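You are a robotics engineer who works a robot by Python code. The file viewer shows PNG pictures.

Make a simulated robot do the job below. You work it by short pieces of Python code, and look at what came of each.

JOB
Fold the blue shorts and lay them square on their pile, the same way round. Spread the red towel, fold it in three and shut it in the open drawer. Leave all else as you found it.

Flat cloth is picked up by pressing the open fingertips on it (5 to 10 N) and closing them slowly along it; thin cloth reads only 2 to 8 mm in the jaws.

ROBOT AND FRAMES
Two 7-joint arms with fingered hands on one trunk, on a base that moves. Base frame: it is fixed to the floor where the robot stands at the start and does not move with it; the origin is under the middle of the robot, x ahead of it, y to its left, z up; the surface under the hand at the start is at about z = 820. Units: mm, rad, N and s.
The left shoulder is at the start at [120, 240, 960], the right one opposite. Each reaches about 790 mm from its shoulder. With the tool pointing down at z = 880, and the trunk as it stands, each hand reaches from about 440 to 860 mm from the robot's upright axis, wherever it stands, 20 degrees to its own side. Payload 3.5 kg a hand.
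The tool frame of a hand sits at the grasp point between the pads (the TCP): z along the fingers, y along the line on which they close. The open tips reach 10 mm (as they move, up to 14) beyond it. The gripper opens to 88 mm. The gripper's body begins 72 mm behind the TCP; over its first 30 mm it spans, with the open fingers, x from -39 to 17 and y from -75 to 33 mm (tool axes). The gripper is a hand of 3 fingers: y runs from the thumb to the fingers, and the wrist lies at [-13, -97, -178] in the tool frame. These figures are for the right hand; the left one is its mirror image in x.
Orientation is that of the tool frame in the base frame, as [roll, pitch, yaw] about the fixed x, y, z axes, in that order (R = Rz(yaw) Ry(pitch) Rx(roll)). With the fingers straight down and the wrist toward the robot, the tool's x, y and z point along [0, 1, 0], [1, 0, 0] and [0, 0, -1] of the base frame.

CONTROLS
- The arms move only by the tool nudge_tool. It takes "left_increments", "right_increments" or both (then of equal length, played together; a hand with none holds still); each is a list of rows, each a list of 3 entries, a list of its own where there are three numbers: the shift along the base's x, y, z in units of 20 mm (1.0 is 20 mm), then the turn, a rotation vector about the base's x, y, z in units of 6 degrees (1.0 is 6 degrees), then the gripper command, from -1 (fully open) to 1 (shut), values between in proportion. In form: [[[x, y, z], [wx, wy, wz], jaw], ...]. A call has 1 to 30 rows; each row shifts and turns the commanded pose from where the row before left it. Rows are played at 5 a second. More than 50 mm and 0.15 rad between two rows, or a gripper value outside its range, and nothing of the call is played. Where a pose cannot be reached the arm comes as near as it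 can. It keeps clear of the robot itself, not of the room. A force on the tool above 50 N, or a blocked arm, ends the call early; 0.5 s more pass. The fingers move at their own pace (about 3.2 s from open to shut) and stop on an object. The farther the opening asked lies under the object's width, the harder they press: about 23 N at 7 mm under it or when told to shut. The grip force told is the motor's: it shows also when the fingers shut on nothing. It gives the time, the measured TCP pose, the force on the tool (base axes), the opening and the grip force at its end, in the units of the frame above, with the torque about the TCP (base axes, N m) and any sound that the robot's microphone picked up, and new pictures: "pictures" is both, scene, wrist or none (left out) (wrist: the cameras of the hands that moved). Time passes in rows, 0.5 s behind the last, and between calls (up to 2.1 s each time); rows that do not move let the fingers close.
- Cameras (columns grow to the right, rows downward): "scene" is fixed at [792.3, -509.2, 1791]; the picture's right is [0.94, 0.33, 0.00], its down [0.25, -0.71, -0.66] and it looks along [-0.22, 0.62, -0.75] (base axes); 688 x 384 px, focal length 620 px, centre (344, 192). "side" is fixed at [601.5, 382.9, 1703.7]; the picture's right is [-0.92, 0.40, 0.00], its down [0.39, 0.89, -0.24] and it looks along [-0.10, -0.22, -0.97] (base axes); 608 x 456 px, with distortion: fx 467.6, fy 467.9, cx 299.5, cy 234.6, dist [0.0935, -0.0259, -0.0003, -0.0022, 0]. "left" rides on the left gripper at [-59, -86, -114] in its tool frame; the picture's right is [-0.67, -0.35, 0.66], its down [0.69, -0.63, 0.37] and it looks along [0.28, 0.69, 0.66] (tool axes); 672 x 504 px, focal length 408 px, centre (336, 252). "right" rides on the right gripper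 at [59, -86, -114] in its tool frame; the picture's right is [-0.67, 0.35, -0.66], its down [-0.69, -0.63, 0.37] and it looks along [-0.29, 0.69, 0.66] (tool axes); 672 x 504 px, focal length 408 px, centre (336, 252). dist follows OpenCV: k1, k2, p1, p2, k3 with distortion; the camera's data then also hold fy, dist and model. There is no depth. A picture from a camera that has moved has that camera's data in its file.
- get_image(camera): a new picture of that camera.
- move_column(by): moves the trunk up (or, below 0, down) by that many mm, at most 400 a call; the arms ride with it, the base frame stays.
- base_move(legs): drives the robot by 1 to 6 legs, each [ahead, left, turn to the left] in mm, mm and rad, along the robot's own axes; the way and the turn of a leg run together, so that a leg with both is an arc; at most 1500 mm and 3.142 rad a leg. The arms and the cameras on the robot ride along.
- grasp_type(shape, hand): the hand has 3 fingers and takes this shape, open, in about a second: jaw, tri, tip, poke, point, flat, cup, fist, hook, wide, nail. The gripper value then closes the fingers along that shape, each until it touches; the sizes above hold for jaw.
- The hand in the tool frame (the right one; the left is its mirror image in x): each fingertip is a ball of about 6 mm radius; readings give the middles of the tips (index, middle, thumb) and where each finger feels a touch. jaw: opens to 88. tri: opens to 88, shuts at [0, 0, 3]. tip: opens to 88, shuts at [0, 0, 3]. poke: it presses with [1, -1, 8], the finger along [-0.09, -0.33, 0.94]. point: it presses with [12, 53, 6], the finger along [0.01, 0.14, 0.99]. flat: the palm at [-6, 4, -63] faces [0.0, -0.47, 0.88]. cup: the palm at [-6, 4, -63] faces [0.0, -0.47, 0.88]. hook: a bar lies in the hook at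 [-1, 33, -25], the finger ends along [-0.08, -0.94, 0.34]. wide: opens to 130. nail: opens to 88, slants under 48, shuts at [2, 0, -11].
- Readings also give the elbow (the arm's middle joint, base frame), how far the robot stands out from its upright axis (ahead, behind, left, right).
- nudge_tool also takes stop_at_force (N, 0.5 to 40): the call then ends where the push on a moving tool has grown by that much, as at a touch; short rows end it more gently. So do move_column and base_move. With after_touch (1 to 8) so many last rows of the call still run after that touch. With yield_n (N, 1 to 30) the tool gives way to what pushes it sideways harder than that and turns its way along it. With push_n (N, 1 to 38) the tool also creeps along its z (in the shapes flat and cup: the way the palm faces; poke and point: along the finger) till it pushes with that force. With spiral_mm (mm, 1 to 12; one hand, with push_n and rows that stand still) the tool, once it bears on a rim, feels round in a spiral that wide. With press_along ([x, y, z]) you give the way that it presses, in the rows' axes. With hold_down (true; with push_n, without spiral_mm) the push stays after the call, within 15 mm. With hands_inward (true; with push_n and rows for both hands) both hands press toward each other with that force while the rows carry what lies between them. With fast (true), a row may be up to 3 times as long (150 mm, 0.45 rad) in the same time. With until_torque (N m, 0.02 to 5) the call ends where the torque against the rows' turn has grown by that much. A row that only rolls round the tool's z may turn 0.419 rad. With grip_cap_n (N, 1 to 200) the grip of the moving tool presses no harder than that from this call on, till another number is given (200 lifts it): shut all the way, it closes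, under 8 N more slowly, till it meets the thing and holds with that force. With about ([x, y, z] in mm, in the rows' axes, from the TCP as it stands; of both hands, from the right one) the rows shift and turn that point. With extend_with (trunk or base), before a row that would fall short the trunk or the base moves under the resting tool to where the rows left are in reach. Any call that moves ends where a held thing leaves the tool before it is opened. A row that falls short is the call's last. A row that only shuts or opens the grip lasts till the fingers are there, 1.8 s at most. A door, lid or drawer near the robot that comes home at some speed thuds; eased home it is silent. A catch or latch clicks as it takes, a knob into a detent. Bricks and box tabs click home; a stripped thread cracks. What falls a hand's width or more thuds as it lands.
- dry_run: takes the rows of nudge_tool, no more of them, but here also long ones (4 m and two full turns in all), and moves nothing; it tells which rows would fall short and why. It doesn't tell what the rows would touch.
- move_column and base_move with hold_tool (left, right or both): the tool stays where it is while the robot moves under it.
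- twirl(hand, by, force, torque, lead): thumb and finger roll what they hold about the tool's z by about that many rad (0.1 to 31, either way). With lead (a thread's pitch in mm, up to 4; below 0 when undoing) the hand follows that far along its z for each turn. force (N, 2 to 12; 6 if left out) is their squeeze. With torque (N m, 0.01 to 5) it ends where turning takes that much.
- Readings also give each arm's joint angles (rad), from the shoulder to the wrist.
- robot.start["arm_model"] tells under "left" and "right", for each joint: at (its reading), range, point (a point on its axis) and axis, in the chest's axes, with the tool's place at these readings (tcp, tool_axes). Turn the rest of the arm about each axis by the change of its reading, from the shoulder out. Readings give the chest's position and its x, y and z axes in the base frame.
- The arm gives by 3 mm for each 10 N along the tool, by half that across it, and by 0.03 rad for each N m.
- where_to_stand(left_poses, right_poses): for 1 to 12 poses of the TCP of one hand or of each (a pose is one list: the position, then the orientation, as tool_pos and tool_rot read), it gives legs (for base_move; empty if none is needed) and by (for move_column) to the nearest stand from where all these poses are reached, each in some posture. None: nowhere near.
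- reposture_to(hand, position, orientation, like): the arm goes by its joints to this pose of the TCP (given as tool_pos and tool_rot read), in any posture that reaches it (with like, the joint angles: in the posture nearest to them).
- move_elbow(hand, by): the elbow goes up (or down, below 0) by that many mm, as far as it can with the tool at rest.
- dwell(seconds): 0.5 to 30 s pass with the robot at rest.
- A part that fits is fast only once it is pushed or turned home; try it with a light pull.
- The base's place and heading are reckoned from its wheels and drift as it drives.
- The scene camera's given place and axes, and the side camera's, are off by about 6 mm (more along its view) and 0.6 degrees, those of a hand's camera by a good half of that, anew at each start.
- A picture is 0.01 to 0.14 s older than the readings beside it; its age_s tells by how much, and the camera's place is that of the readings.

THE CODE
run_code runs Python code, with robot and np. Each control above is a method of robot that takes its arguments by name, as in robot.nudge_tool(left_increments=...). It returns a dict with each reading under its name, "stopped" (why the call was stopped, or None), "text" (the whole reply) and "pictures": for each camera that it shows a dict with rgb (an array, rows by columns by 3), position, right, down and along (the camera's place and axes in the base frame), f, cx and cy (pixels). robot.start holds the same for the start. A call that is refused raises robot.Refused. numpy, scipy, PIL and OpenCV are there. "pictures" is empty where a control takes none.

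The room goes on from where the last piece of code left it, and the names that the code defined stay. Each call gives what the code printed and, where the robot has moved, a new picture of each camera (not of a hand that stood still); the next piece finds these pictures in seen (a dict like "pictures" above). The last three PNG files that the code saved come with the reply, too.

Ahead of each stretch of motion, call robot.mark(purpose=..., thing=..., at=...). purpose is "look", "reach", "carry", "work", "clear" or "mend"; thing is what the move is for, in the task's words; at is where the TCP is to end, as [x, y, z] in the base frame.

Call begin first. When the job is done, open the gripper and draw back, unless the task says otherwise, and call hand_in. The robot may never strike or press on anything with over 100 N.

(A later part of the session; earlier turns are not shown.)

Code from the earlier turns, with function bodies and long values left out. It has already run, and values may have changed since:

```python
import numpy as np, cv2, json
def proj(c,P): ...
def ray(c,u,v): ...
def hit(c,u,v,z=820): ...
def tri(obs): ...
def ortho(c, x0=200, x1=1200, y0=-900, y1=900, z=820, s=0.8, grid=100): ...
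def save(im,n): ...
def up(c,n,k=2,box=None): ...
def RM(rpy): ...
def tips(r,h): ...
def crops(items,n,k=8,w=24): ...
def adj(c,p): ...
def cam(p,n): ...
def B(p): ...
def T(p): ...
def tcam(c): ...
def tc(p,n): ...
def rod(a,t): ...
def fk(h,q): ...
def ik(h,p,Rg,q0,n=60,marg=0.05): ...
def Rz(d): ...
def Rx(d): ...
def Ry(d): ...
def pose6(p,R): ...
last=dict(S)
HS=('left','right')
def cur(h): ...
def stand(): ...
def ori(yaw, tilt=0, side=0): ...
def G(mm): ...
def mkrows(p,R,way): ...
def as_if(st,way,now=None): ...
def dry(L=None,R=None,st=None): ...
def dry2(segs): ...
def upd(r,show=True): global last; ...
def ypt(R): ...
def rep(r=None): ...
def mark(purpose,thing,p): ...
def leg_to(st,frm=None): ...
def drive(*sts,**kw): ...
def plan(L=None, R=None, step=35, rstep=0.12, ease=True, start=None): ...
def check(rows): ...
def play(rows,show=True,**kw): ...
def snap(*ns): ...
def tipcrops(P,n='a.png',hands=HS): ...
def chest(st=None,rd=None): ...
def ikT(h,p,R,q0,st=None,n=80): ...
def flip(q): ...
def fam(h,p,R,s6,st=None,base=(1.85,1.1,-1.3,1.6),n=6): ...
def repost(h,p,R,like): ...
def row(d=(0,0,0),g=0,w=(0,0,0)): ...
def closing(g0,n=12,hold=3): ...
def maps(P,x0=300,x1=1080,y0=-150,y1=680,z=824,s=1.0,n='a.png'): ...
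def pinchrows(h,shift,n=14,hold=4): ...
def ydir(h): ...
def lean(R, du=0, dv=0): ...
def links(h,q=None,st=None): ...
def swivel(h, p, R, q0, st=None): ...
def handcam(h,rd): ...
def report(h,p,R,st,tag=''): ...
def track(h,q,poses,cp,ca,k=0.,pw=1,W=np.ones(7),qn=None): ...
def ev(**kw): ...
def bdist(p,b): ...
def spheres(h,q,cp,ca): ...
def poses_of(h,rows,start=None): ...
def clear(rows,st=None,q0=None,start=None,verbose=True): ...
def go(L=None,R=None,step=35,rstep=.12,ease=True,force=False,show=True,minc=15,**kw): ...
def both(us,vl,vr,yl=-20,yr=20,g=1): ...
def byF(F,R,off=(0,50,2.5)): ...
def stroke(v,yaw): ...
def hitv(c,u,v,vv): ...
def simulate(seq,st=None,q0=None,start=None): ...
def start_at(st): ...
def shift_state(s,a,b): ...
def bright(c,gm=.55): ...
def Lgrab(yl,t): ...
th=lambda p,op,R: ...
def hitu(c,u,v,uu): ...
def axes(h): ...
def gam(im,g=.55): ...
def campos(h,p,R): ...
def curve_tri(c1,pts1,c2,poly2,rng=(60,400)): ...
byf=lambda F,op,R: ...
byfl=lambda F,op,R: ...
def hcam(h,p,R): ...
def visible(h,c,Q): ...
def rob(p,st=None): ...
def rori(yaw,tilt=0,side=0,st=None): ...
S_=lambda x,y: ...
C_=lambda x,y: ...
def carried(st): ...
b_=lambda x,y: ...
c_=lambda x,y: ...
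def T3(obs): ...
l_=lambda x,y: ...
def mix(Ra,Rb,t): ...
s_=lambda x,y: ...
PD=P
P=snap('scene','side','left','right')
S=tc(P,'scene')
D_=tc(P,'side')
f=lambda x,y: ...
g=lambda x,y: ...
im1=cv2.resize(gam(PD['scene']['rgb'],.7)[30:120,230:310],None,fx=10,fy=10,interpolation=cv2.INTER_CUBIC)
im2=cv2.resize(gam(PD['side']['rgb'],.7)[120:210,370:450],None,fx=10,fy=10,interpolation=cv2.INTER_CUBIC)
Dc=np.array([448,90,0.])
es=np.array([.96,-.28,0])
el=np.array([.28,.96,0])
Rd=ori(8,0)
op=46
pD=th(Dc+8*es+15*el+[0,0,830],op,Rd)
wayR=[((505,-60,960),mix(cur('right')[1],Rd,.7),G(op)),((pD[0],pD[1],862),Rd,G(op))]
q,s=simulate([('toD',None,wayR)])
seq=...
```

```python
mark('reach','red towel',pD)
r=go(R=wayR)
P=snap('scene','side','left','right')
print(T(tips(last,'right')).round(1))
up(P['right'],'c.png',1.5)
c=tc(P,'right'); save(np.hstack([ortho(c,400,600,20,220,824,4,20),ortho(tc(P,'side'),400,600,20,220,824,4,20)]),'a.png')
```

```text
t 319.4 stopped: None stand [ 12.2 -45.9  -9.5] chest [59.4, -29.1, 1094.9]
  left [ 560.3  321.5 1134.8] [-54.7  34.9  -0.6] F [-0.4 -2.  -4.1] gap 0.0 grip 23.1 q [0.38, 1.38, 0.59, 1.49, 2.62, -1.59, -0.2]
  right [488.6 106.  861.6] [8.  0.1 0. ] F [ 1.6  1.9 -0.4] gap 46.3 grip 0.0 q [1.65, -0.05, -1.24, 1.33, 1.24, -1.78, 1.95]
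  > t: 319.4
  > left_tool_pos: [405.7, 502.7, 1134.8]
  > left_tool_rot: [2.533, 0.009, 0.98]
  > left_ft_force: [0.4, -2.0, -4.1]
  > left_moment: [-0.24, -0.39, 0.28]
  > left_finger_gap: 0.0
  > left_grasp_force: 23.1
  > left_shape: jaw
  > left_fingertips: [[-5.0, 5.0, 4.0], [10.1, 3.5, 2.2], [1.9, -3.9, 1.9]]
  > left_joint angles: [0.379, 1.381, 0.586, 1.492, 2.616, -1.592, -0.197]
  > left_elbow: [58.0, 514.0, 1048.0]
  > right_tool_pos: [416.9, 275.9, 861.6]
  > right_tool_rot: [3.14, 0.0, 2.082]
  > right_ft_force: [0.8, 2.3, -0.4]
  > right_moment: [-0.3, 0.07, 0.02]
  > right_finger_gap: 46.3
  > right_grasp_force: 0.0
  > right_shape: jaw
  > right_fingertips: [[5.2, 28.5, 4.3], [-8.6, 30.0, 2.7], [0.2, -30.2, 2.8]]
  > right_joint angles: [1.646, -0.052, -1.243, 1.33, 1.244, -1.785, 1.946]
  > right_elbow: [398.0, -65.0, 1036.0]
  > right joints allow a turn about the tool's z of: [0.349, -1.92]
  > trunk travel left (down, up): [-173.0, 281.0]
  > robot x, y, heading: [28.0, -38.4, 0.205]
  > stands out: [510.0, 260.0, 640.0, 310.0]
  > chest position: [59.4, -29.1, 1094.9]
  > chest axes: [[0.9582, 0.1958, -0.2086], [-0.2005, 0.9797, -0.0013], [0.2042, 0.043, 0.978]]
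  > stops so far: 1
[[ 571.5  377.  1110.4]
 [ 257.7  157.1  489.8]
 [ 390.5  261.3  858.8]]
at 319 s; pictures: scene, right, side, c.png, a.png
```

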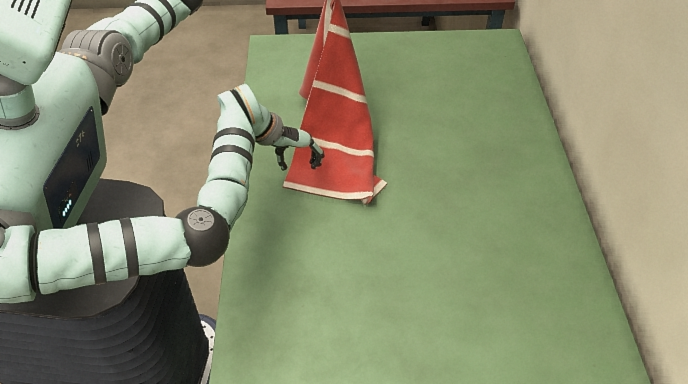

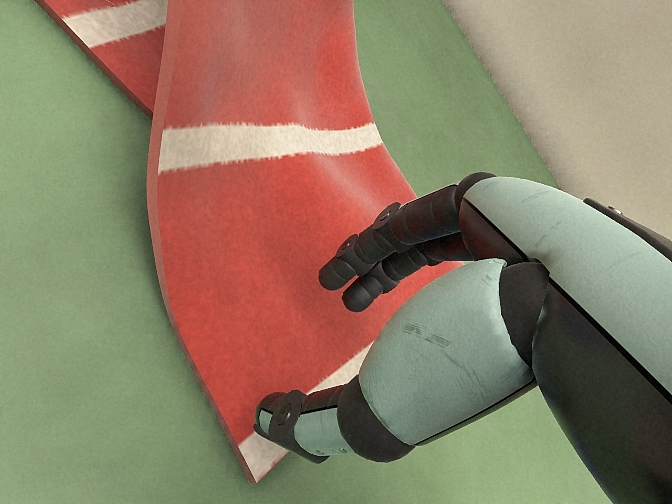

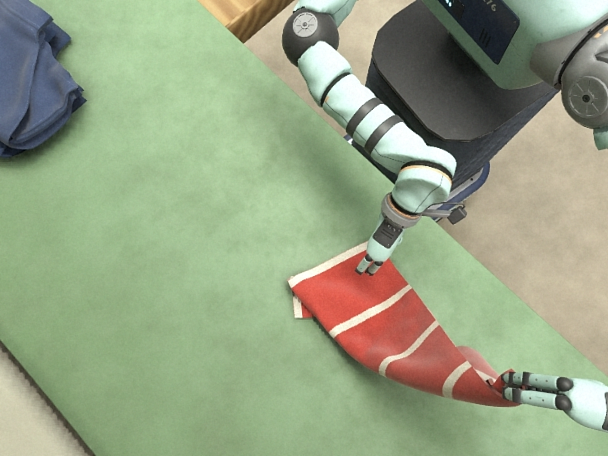

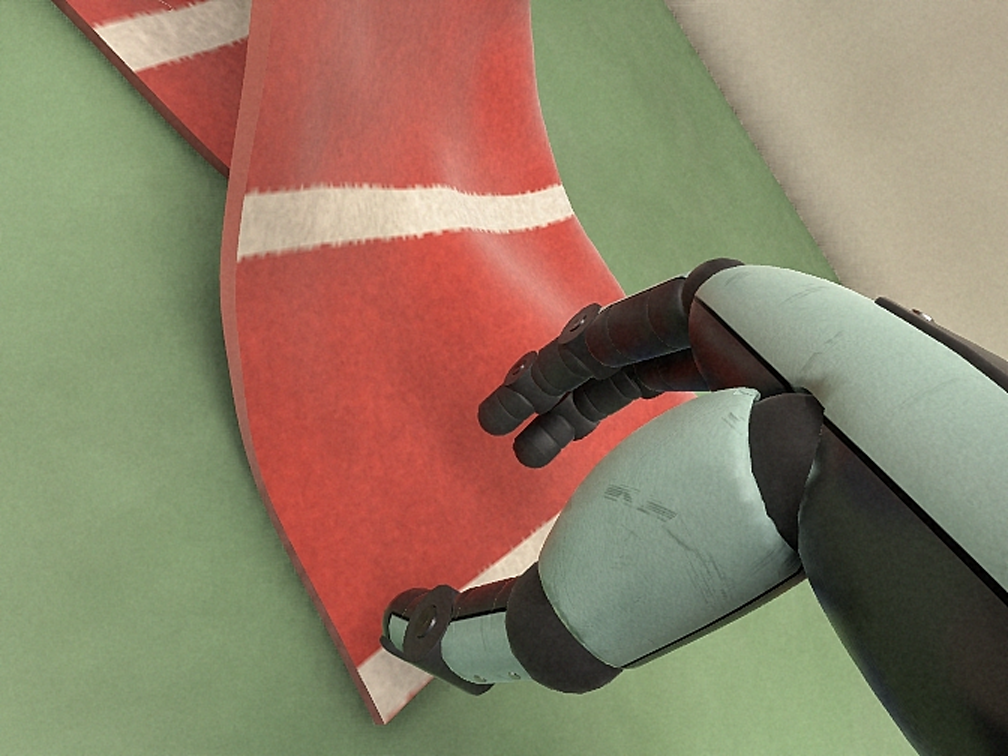

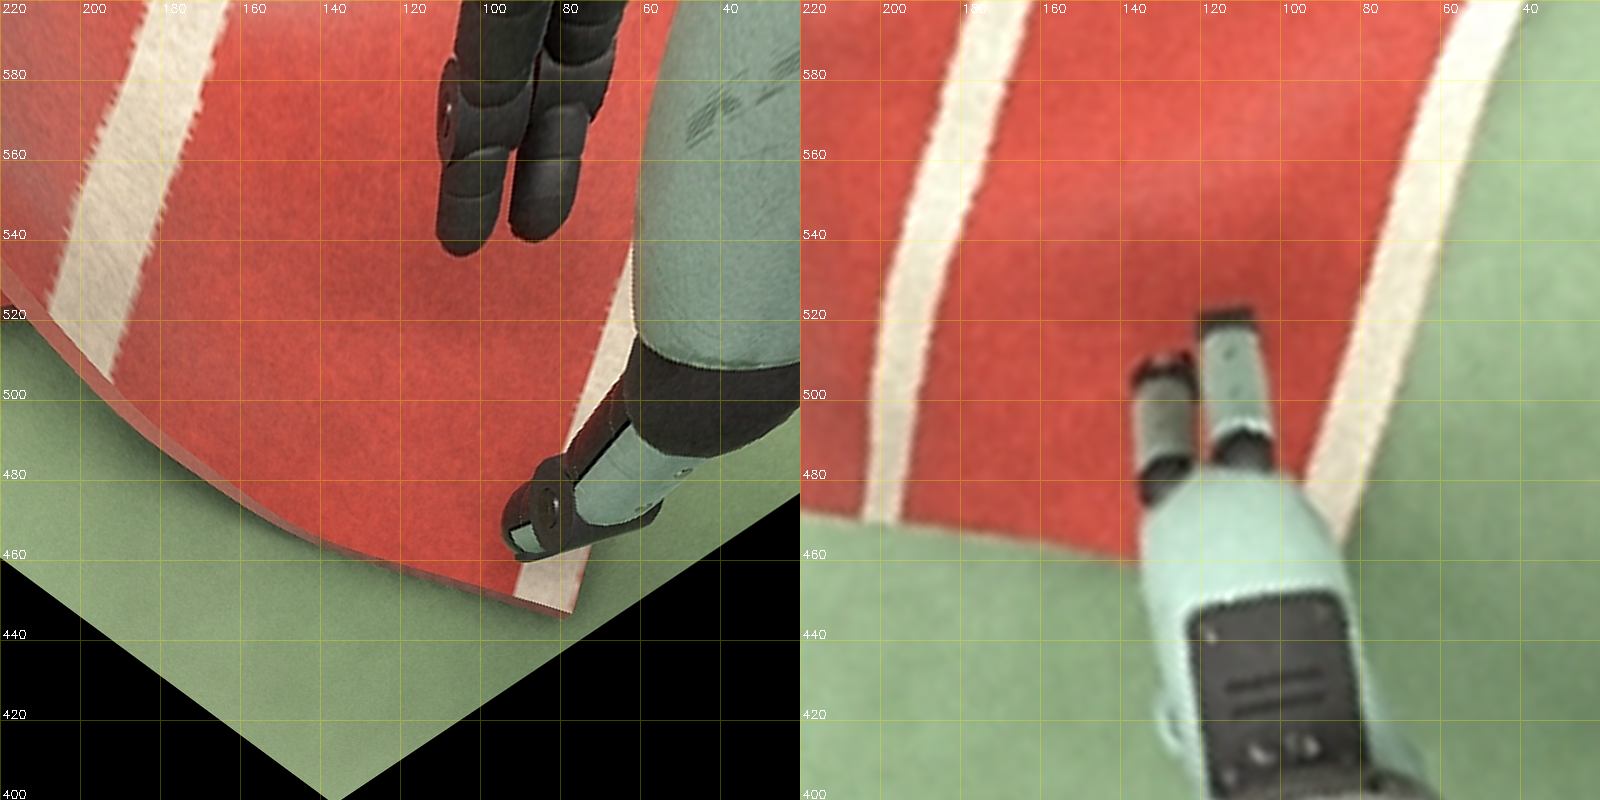

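```python
pD=th(np.array([447,77,830.])+9*es+16*el,op,Rd); print(pD)
mark('reach','red towel',pD)
r=go(R=[((pD[0],pD[1],840),Rd,G(op))],step=12,show=False)
r=play({'right':[row(g=G(op))]*4},push_n=8,show=False); print(cur('right')[0].round(1),r['right_ft_force'])
r=play({'right':pinchrows('right',16*ydir('right'),n=12,hold=3)},push_n=8)
P=snap('scene','side','right'); up(P['right'],'c.png',1.5)
```

```text
[488.83777399  93.87601993 833.        ]
[489.2  93.9 832.6] [1.1, 0.9, 8.8]
t 325.4 stopped: None stand [ 12.2 -45.8  -9.5] chest [58.7, -29.3, 1095.0]
  left [ 559.7  321.6 1135.1] [-54.8  34.9  -0.5] F [-0.6 -2.3 -2.9] gap 0.0 grip 23.2 q [0.38, 1.38, 0.58, 1.49, 2.62, -1.59, -0.2]
  right [505.3  97.3 831.5] [8.  0.2 0.1] F [0.3 4.1 8.6] gap 8.5 grip 22.8 q [1.64, -0.04, -1.33, 1.27, 1.2, -1.63, 1.9]
  > t: 325.4
  > left_tool_pos: [405.1, 502.6, 1135.1]
  > left_tool_rot: [2.533, 0.007, 0.981]
  > left_ft_force: [0.3, -2.3, -2.9]
  > left_mean force: [0.16, -2.49, -3.17]
  > left_moment: [-0.11, -0.24, 0.32]
  > left_finger_gap: 0.0
  > left_grasp_force: 23.2
  > left_shape: jaw
  > left_fingertips: [[-5.0, 5.0, 4.0], [10.1, 3.5, 2.2], [1.9, -3.9, 1.9]]
  > left_joint angles: [0.379, 1.381, 0.585, 1.492, 2.616, -1.592, -0.199]
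  > left_elbow: [59.0, 514.0, 1048.0]
  > right_tool_pos: [435.7, 273.8, 831.5]
  > right_tool_rot: [3.138, -0.002, 2.082]
  > right_ft_force: [-1.2, 3.9, 8.6]
  > right_mean force: [-1.25, 3.13, 8.54]
  > right_moment: [-0.27, 0.03, -0.02]
  > right_finger_gap: 8.5
  > right_grasp_force: 22.8
  > right_shape: jaw
  > right_fingertips: [[1.6, 8.4, 2.0], [-9.2, 8.2, 2.9], [-2.4, -5.5, 0.2]]
  > right_joint angles: [1.641, -0.035, -1.332, 1.269, 1.196, -1.63, 1.895]
  > right_elbow: [401.0, -69.0, 1034.0]
  > right joints allow a turn about the tool's z of: [0.349, -1.745]
  > trunk travel left (down, up): [-173.0, 281.0]
  > robot x, y, heading: [28.0, -38.3, 0.205]
  > stands out: [510.0, 260.0, 640.0, 310.0]
  > chest position: [58.7, -29.3, 1095.0]
  > chest axes: [[0.9584, 0.1959, -0.2078], [-0.2005, 0.9797, -0.0012], [0.2033, 0.0428, 0.9782]]
  > stops so far: 1
at 326 s; pictures: scene, right, side, c.png
```

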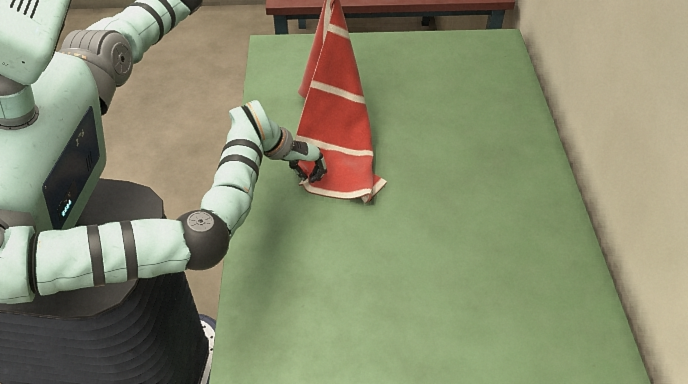

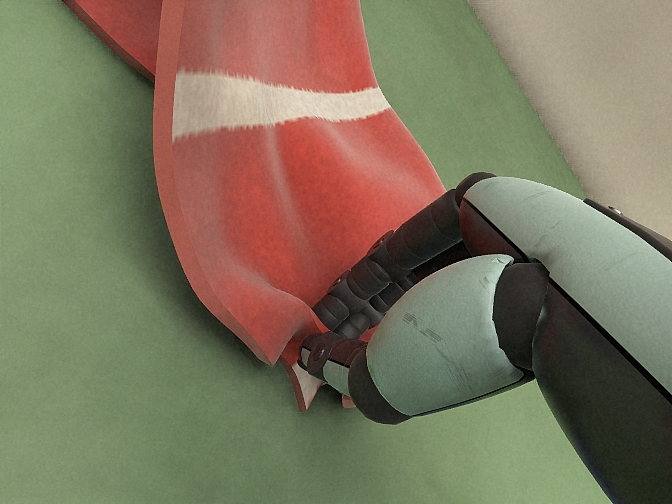

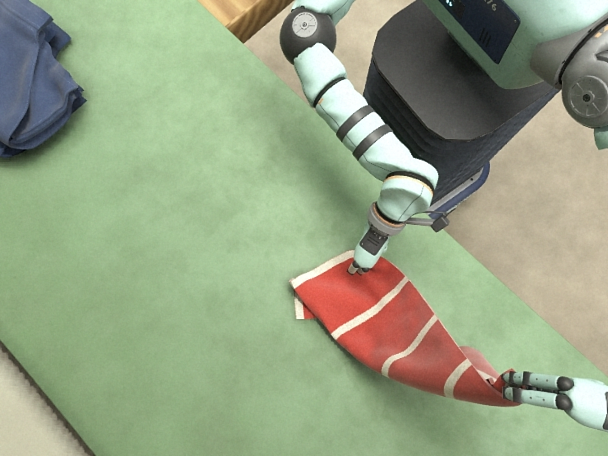

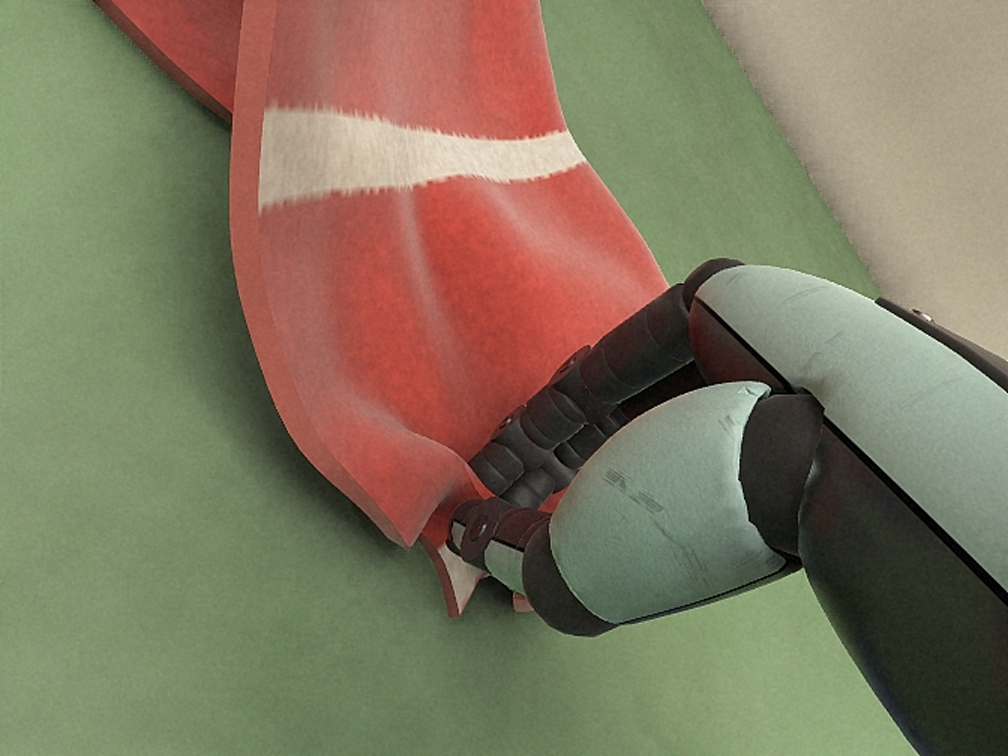

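```python
import re
def rep(r):
    print('t',r['t'],'stopped:',r['stopped'],'stand',stand().round(1),'chest',r.get('chest position'))
    for h in HS:
        p,R=cur(h); 
        y=R[:,1]; z=R[:,2]
        print('  ',h,p.round(1),'z',z.round(2),'y',y.round(2),'F',T(last[h+'_ft_force']).round(1),'gap',last[h+'_finger_gap'],'grip',last[h+'_grasp_force'],'q',np.round(last[h+'_joint angles'],2).tolist())
    for l in r['text'].split('\n'):
        if re.search('sound|heard|touch|slip|left the|short|thud|click',l): print('  >',l[:300])
tipsT=lambda h: np.array([T(p) for p in tips(last,h)])
for lh,le in [(ori(-25,45),ori(-55,10)),(ori(-15,45),ori(-50,10))]:
    liftL=[((580,322,1150),mix(cur('left')[1],lh,.15),1),((650,325,1175),mix(cur('left')[1],lh,.6),1),((735,330,1190),lh,1)]
    liftR=[((520,70,930),ori(12,8),1),((620,-10,1100),ori(22,28),1),((735,-50,1190),ori(30,42),1)]
    layL=[((670,335,1090),mix(lh,le,.3),1),((560,340,950),mix(lh,le,.7),1),((455,340,870),le,1)]
    layR=[((680,-55,1085),ori(28,30),1),((575,-60,935),ori(22,12),1),((475,-60,850),ori(20,0),1)]
    simulate([('lift',liftL,liftR),('lay',layL,layR)]); print(check(plan(liftL+layL,liftR+layR)))
```

```text
lift
  clr left (189, 'elbow', 'table', 0) elbow end [ 331.  409. 1080.] q [1.02, 1.32, 0.02, 1.21, 1.89, -1.03, -0.12] margin 0.26 err 0
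  clr right (107, 'cuff', 'table', 0) elbow end [ 362. -319. 1155.] q [1.88, 0.42, -0.91, 0.95, 1.23, -0.71, 0.56] margin 0.39 err 0
lay
  clr left (121, 'cuff', 'table', 14) elbow end [111. 463. 974.] q [-0.26, 1.1, 0.61, 1.89, 2.25, -1.46, -0.44] margin 0.62 err 0
  clr right (114, 'cuff', 'table', 14) elbow end [ 341. -388. 1028.] q [1.46, 0.54, -1.26, 1.94, 1.21, -1.61, 1.7] margin 0.58 err 0
(True, 'every row is in reach')
lift
  clr left (189, 'elbow', 'table', 0) elbow end [ 314.  423. 1088.] q [0.95, 1.4, -0.05, 1.37, 1.6, -0.88, 0.21] margin 0.26 err 0
  clr right (107, 'cuff', 'table', 0) elbow end [ 362. -319. 1155.] q [1.88, 0.42, -0.91, 0.95, 1.23, -0.71, 0.56] margin 0.39 err 0
lay
  clr left (121, 'cuff', 'table', 14) elbow end [101. 466. 983.] q [-0.32, 1.11, 0.62, 1.94, 2.18, -1.34, -0.4] margin 0.58 err 0
  clr right (114, 'cuff', 'table', 14) elbow end [ 341. -388. 1028.] q [1.46, 0.54, -1.26, 1.94, 1.21, -1.61, 1.7] margin 0.58 err 0
(True, 'every row is in reach')
at 326 s; pictures: scene, side
```

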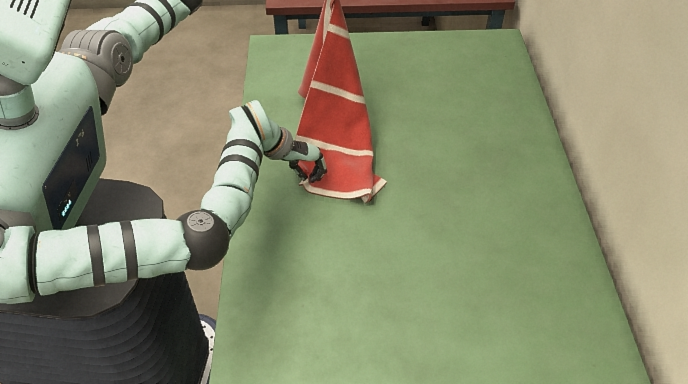

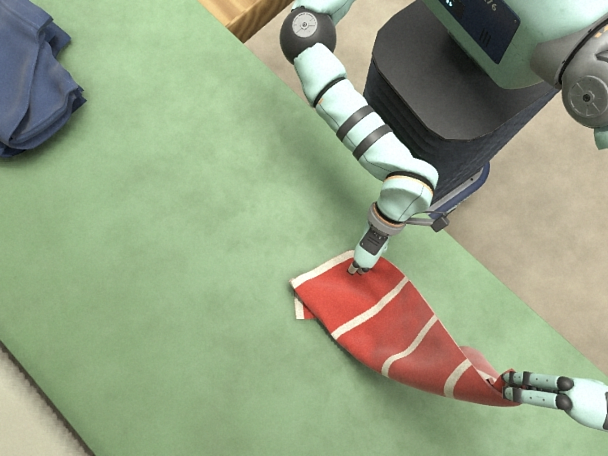

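```python
lh=ori(-32,45)
liftL=[((580,322,1150),mix(cur('left')[1],lh,.15),1),((650,322,1175),mix(cur('left')[1],lh,.6),1),((730,320,1195),lh,1)]
liftR=[((520,72,930),ori(12,8),1),((620,-15,1100),ori(22,28),1),((730,-60,1195),ori(30,42),1)]
mark('work','red towel',(730,-60,1195))
r=go(L=liftL,R=liftR,step=28)
P=snap('scene','side','left','right')
up(P['scene'],'a.png',2); up(P['side'],'b.png',2)
```

```text
t 330.7 stopped: None stand [ 12.2 -45.9  -9.5] chest [60.3, -29.3, 1094.4]
   left [ 730.8  318.7 1194.8] z [ 0.6  -0.37 -0.71] y [ 0.6  -0.38  0.71] F [ 0.3 -2.9 -4.3] gap 0.0 grip 22.8 q [1.07, 1.3, 0.02, 1.14, 2.05, -1.14, -0.23]
   right [ 730.5  -61.3 1191.2] z [ 0.58  0.33 -0.74] y [0.64 0.37 0.67] F [-0.3 -0.7 -2.5] gap 7.0 grip 23.2 q [1.87, 0.47, -0.9, 1.03, 1.21, -0.75, 0.61]
at 332 s; pictures: scene, right, left, side, a.png, b.png
```

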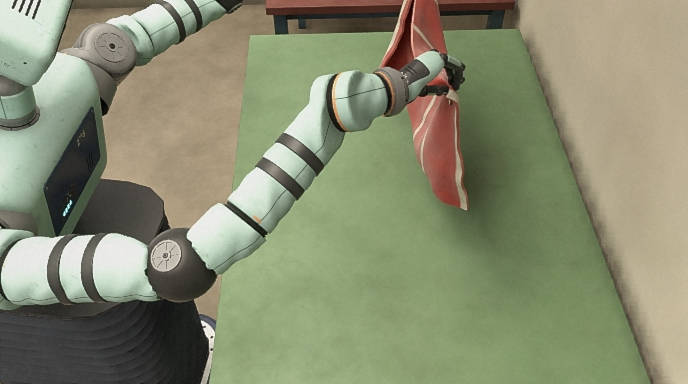

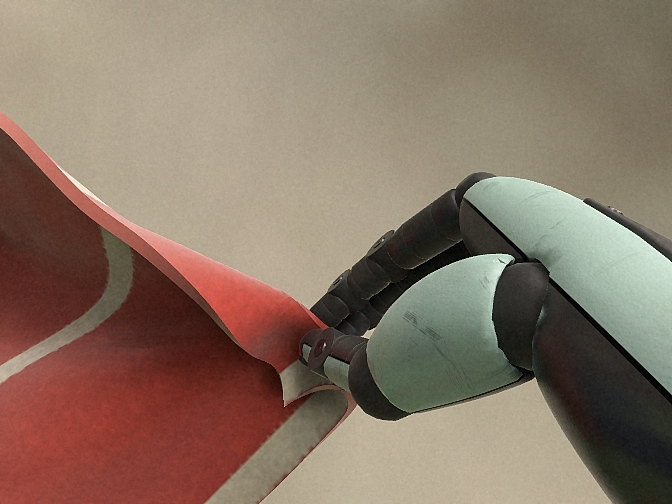

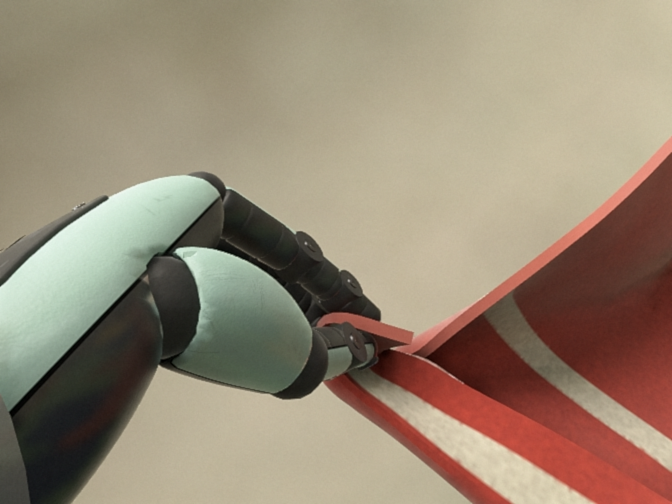

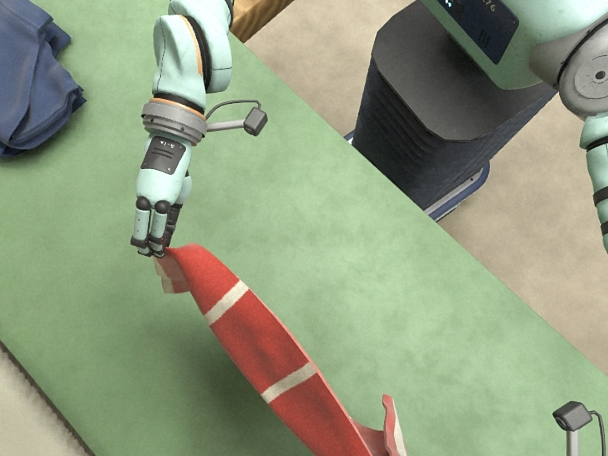

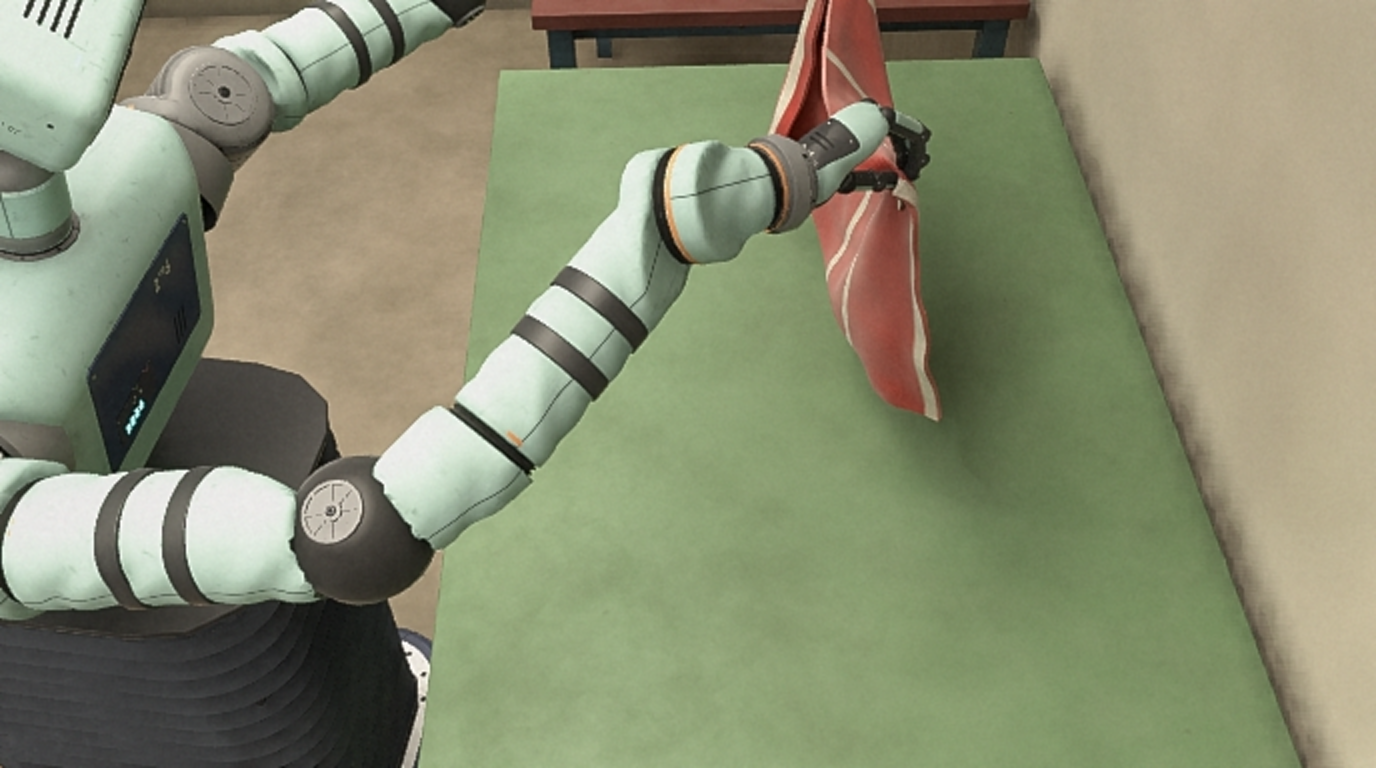

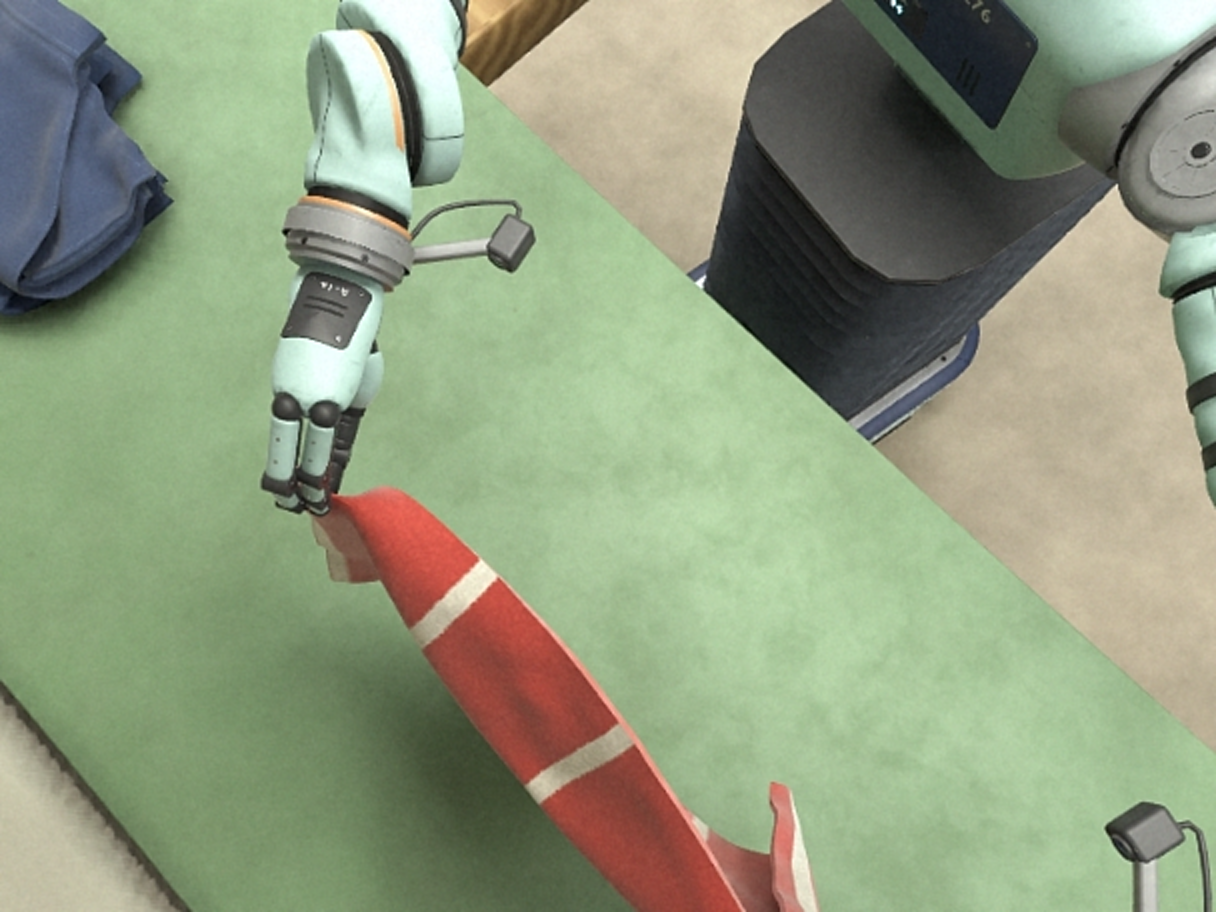

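```python
PE=P
S=tc(P,'scene'); D_=tc(P,'side'); Lc=tc(P,'left'); Rc=tc(P,'right')
print('C',T3([(S,468,209),(D_,166,290)]))
print('s4 top',T3([(Rc,118,230),(D_,244,285)]))
print('s2 top?',[hit(D_,315,368,z).round() for z in (1190,1170,1150)],[hit(D_,244,285,z).round() for z in (1190,1170,1150)])
print('B',[hit(D_,388,393,z).round() for z in (880,900,920,950)])
print([proj(S,hit(D_,388,393,z))[0].round() for z in (880,900,920,950)])
print('s2',[ (lambda o,d,t:(o+d*t).round())(*ray(Lc,497,302),t) for t in (160,180,200,220)])
up(gam(P['scene']['rgb'],.8),'a.png',5,(360,0,500,220)); up(gam(P['side']['rgb'],.8),'b.png',4,(130,220,440,456)); up(gam(P['left']['rgb'],.7),'c.png',2)
```

```text
C (array([789., -80., 942.]), array([2.2, 2.2]))
s4 top (array([ 703.,   29., 1158.]), array([16.4, 16.4]))
s2 top? [array([ 699.,  164., 1190.]), array([ 699.,  165., 1170.]), array([ 699.,  166., 1150.])] [array([ 693.,   48., 1190.]), array([ 693.,   44., 1170.]), array([ 693.,   41., 1150.])]
B [array([642., 290., 880.]), array([643., 286., 900.]), array([645., 283., 920.]), array([646., 277., 950.])]
[array([370., 100.]), array([371.,  94.]), array([372.,  88.]), array([373.,  79.])]
s2 [array([ 717.,  277., 1164.]), array([ 734.,  269., 1157.]), array([ 751.,  260., 1151.]), array([ 768.,  252., 1145.])]
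at 332 s; pictures: a.png, b.png, c.png
```

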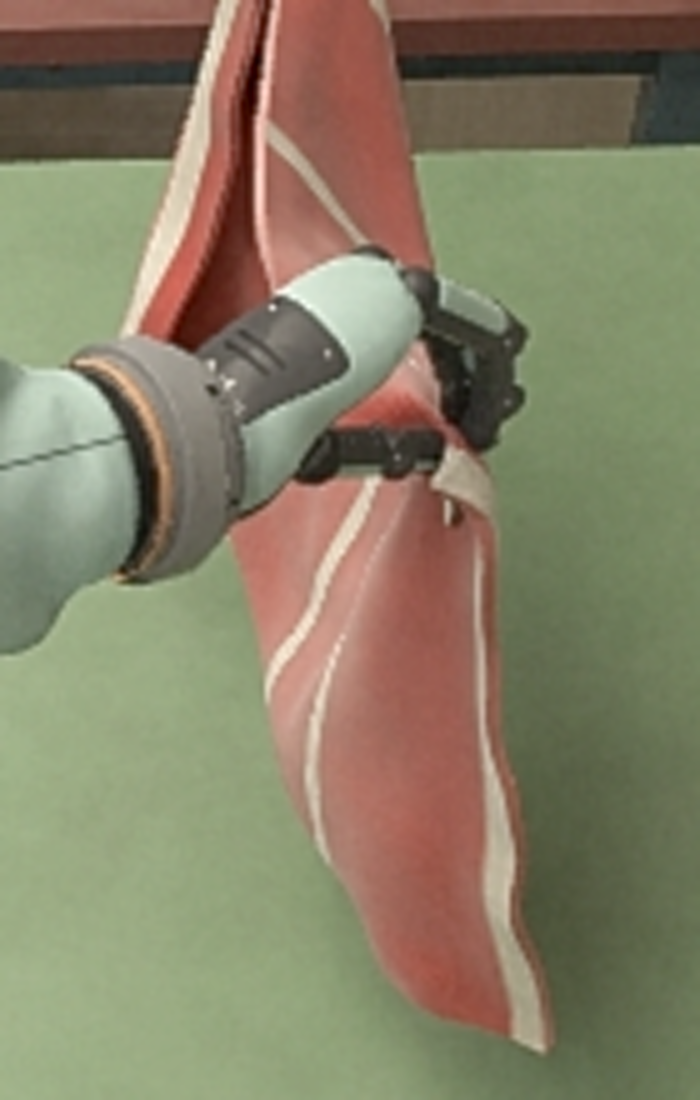

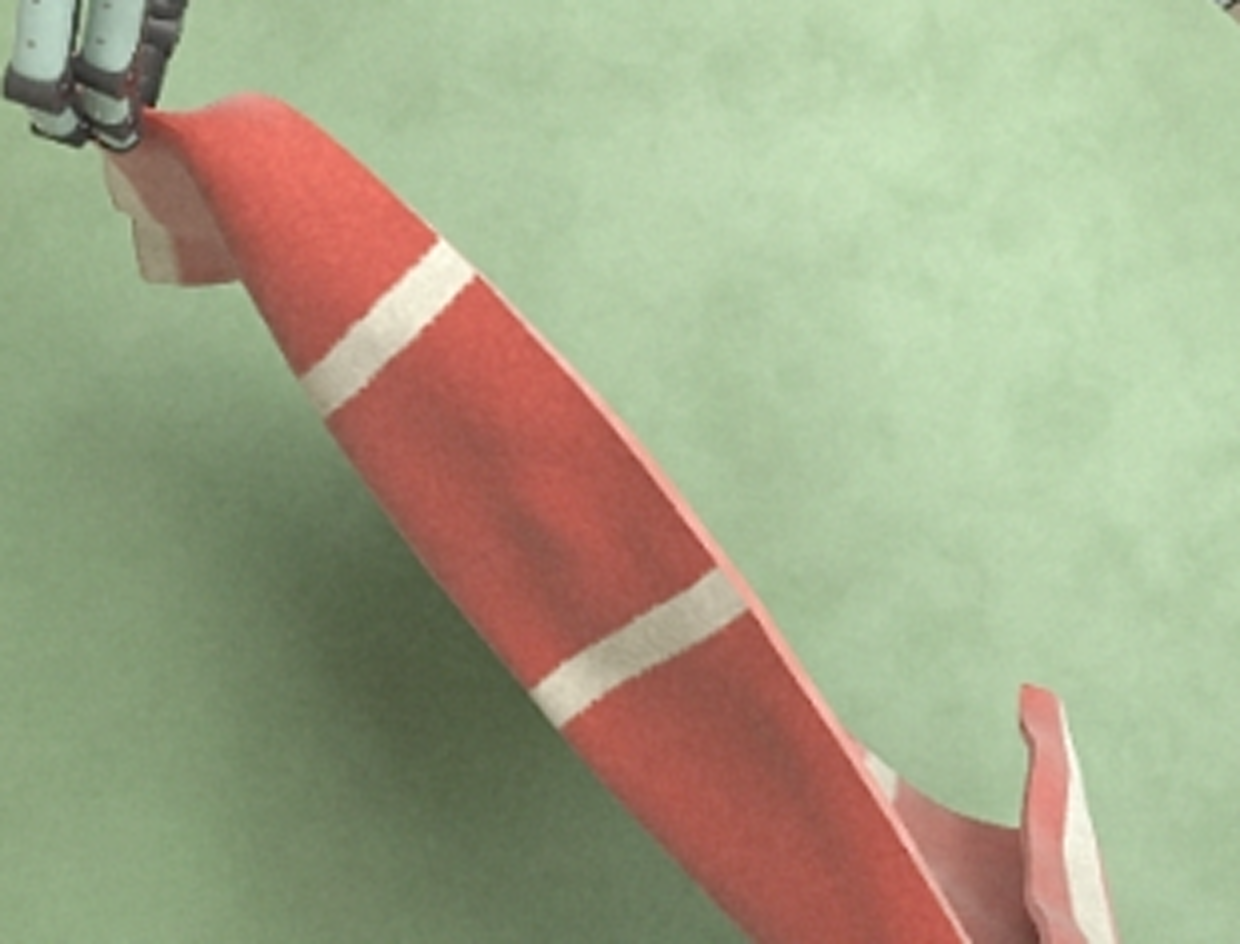

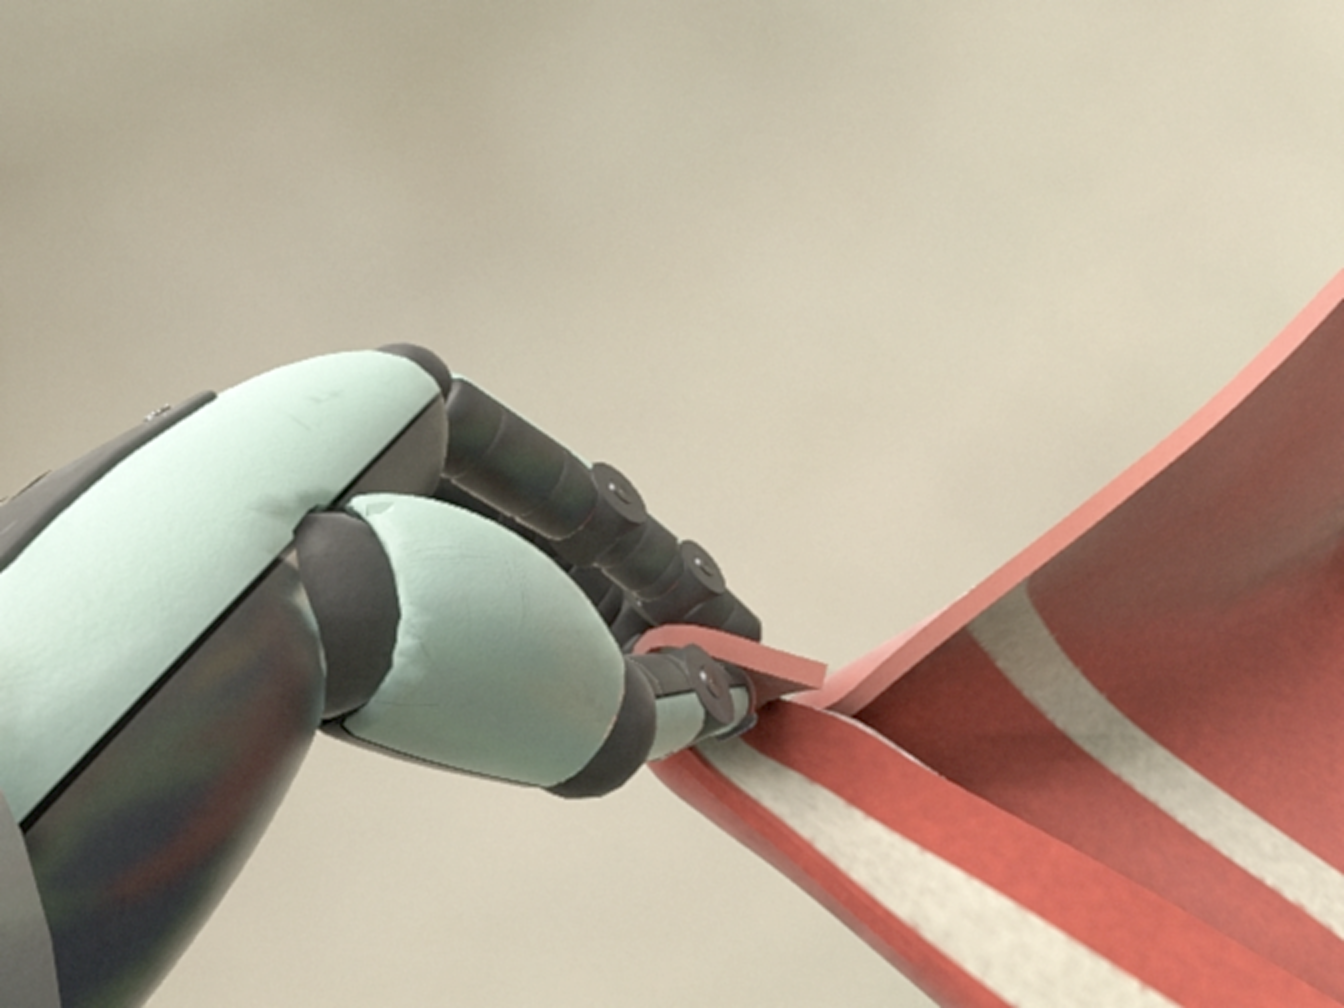

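```python
for l2,le in [(ori(-70,25),ori(-100,5)),(ori(-62,30),ori(-95,5))]:
    swL=[((722,280,1115),mix(cur('left')[1],l2,.3),1),((705,130,1070),l2,1)]
    swR=[((728,-115,1150),ori(30,38),1),((700,-280,1120),ori(25,32),1)]
    layL=[((620,125,1010),mix(l2,le,.4),1),((530,125,925),mix(l2,le,.8),1),((455,125,865),le,1)]
    layR=[((615,-295,1020),ori(22,22),1),((525,-300,920),ori(18,10),1),((450,-305,848),ori(15,0),1)]
    simulate([('sweep',swL,swR),('lay',layL,layR)]); print(check(plan(swL+layL,swR+layR)))
```

```text
sweep
  clr left (169, 'elbow', 'table', 4) elbow end [ 406.  319. 1062.] q [1.29, 0.98, -0.25, 1.03, 2.32, -1.67, -0.33] margin 0.54 err 0
  clr right (238, 'elbow', 'table', 7) elbow end [ 302. -479. 1117.] q [1.59, 0.93, -0.83, 1.32, 1.57, -0.87, 0.37] margin 0.88 err 0
lay
  clr left (97, 'elbow', 'table', 12) elbow end [276. 415. 964.] q [0.5, 1.12, -0.18, 2.01, 2.31, -1.67, -0.4] margin 0.43 err 0
  clr right (112, 'cuff', 'table', 12) elbow end [ 185. -568. 1064.] q [1.12, 1.31, -1.06, 2.24, 1.21, -1.19, 1.25] margin 0.28 err 0
(True, 'every row is in reach')
sweep
  clr left (155, 'elbow', 'table', 6) elbow end [ 388.  342. 1039.] q [1.15, 1.02, -0.19, 1.23, 2.2, -1.42, -0.28] margin 0.66 err 0
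  clr right (238, 'elbow', 'table', 7) elbow end [ 302. -479. 1117.] q [1.59, 0.93, -0.83, 1.32, 1.57, -0.87, 0.37] margin 0.88 err 0
lay
  clr left (109, 'elbow', 'table', 12) elbow end [269. 424. 973.] q [0.47, 1.17, -0.18, 2.05, 2.25, -1.56, -0.37] margin 0.46 err 0
  clr right (112, 'cuff', 'table', 12) elbow end [ 185. -568. 1064.] q [1.12, 1.31, -1.06, 2.24, 1.21, -1.19, 1.25] margin 0.28 err 0
(True, 'every row is in reach')
at 334 s; pictures: scene, side
```

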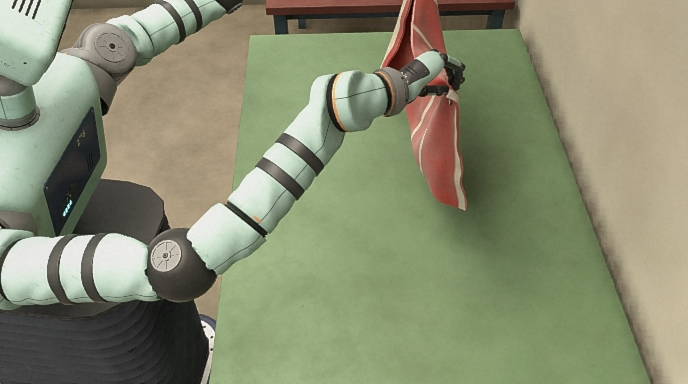

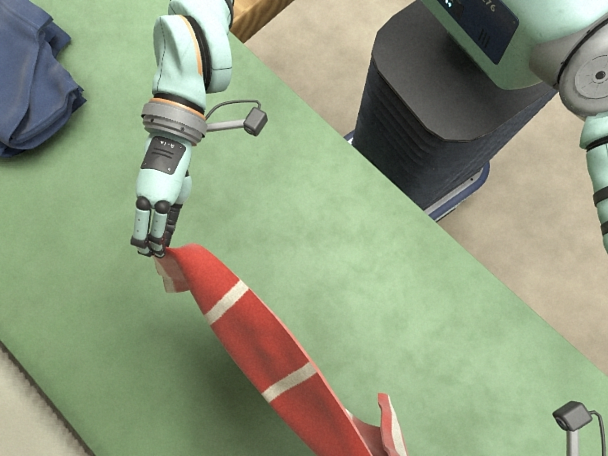

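```python
l2=ori(-70,25)
swL=[((728,280,1115),mix(cur('left')[1],l2,.3),1),((708,130,1075),l2,1)]
swR=[((730,-115,1150),ori(30,38),1),((702,-280,1120),ori(25,32),1)]
mark('work','red towel',(702,-280,1120))
r=go(L=swL,R=swR,step=22)
P=snap('scene','side','left','right')
up(P['side'],'b.png',2)
```

```text
t 337.3 stopped: None stand [ 12.2 -45.9  -9.5] chest [60.8, -29.8, 1093.8]
   left [ 707.3  129.2 1075. ] z [ 0.14 -0.4  -0.9 ] y [ 0.31 -0.85  0.43] F [-0.4 -1.6 -1.3] gap 0.0 grip 23.6 q [1.3, 0.98, -0.25, 1.02, 2.32, -1.68, -0.32]
   right [ 701.8 -279.6 1119.9] z [ 0.47  0.22 -0.85] y [0.77 0.36 0.52] F [ 0.6 -0.3 -1.6] gap 7.0 grip 23.1 q [1.6, 0.93, -0.84, 1.31, 1.59, -0.88, 0.37]
at 338 s; pictures: scene, right, left, side, b.png
```

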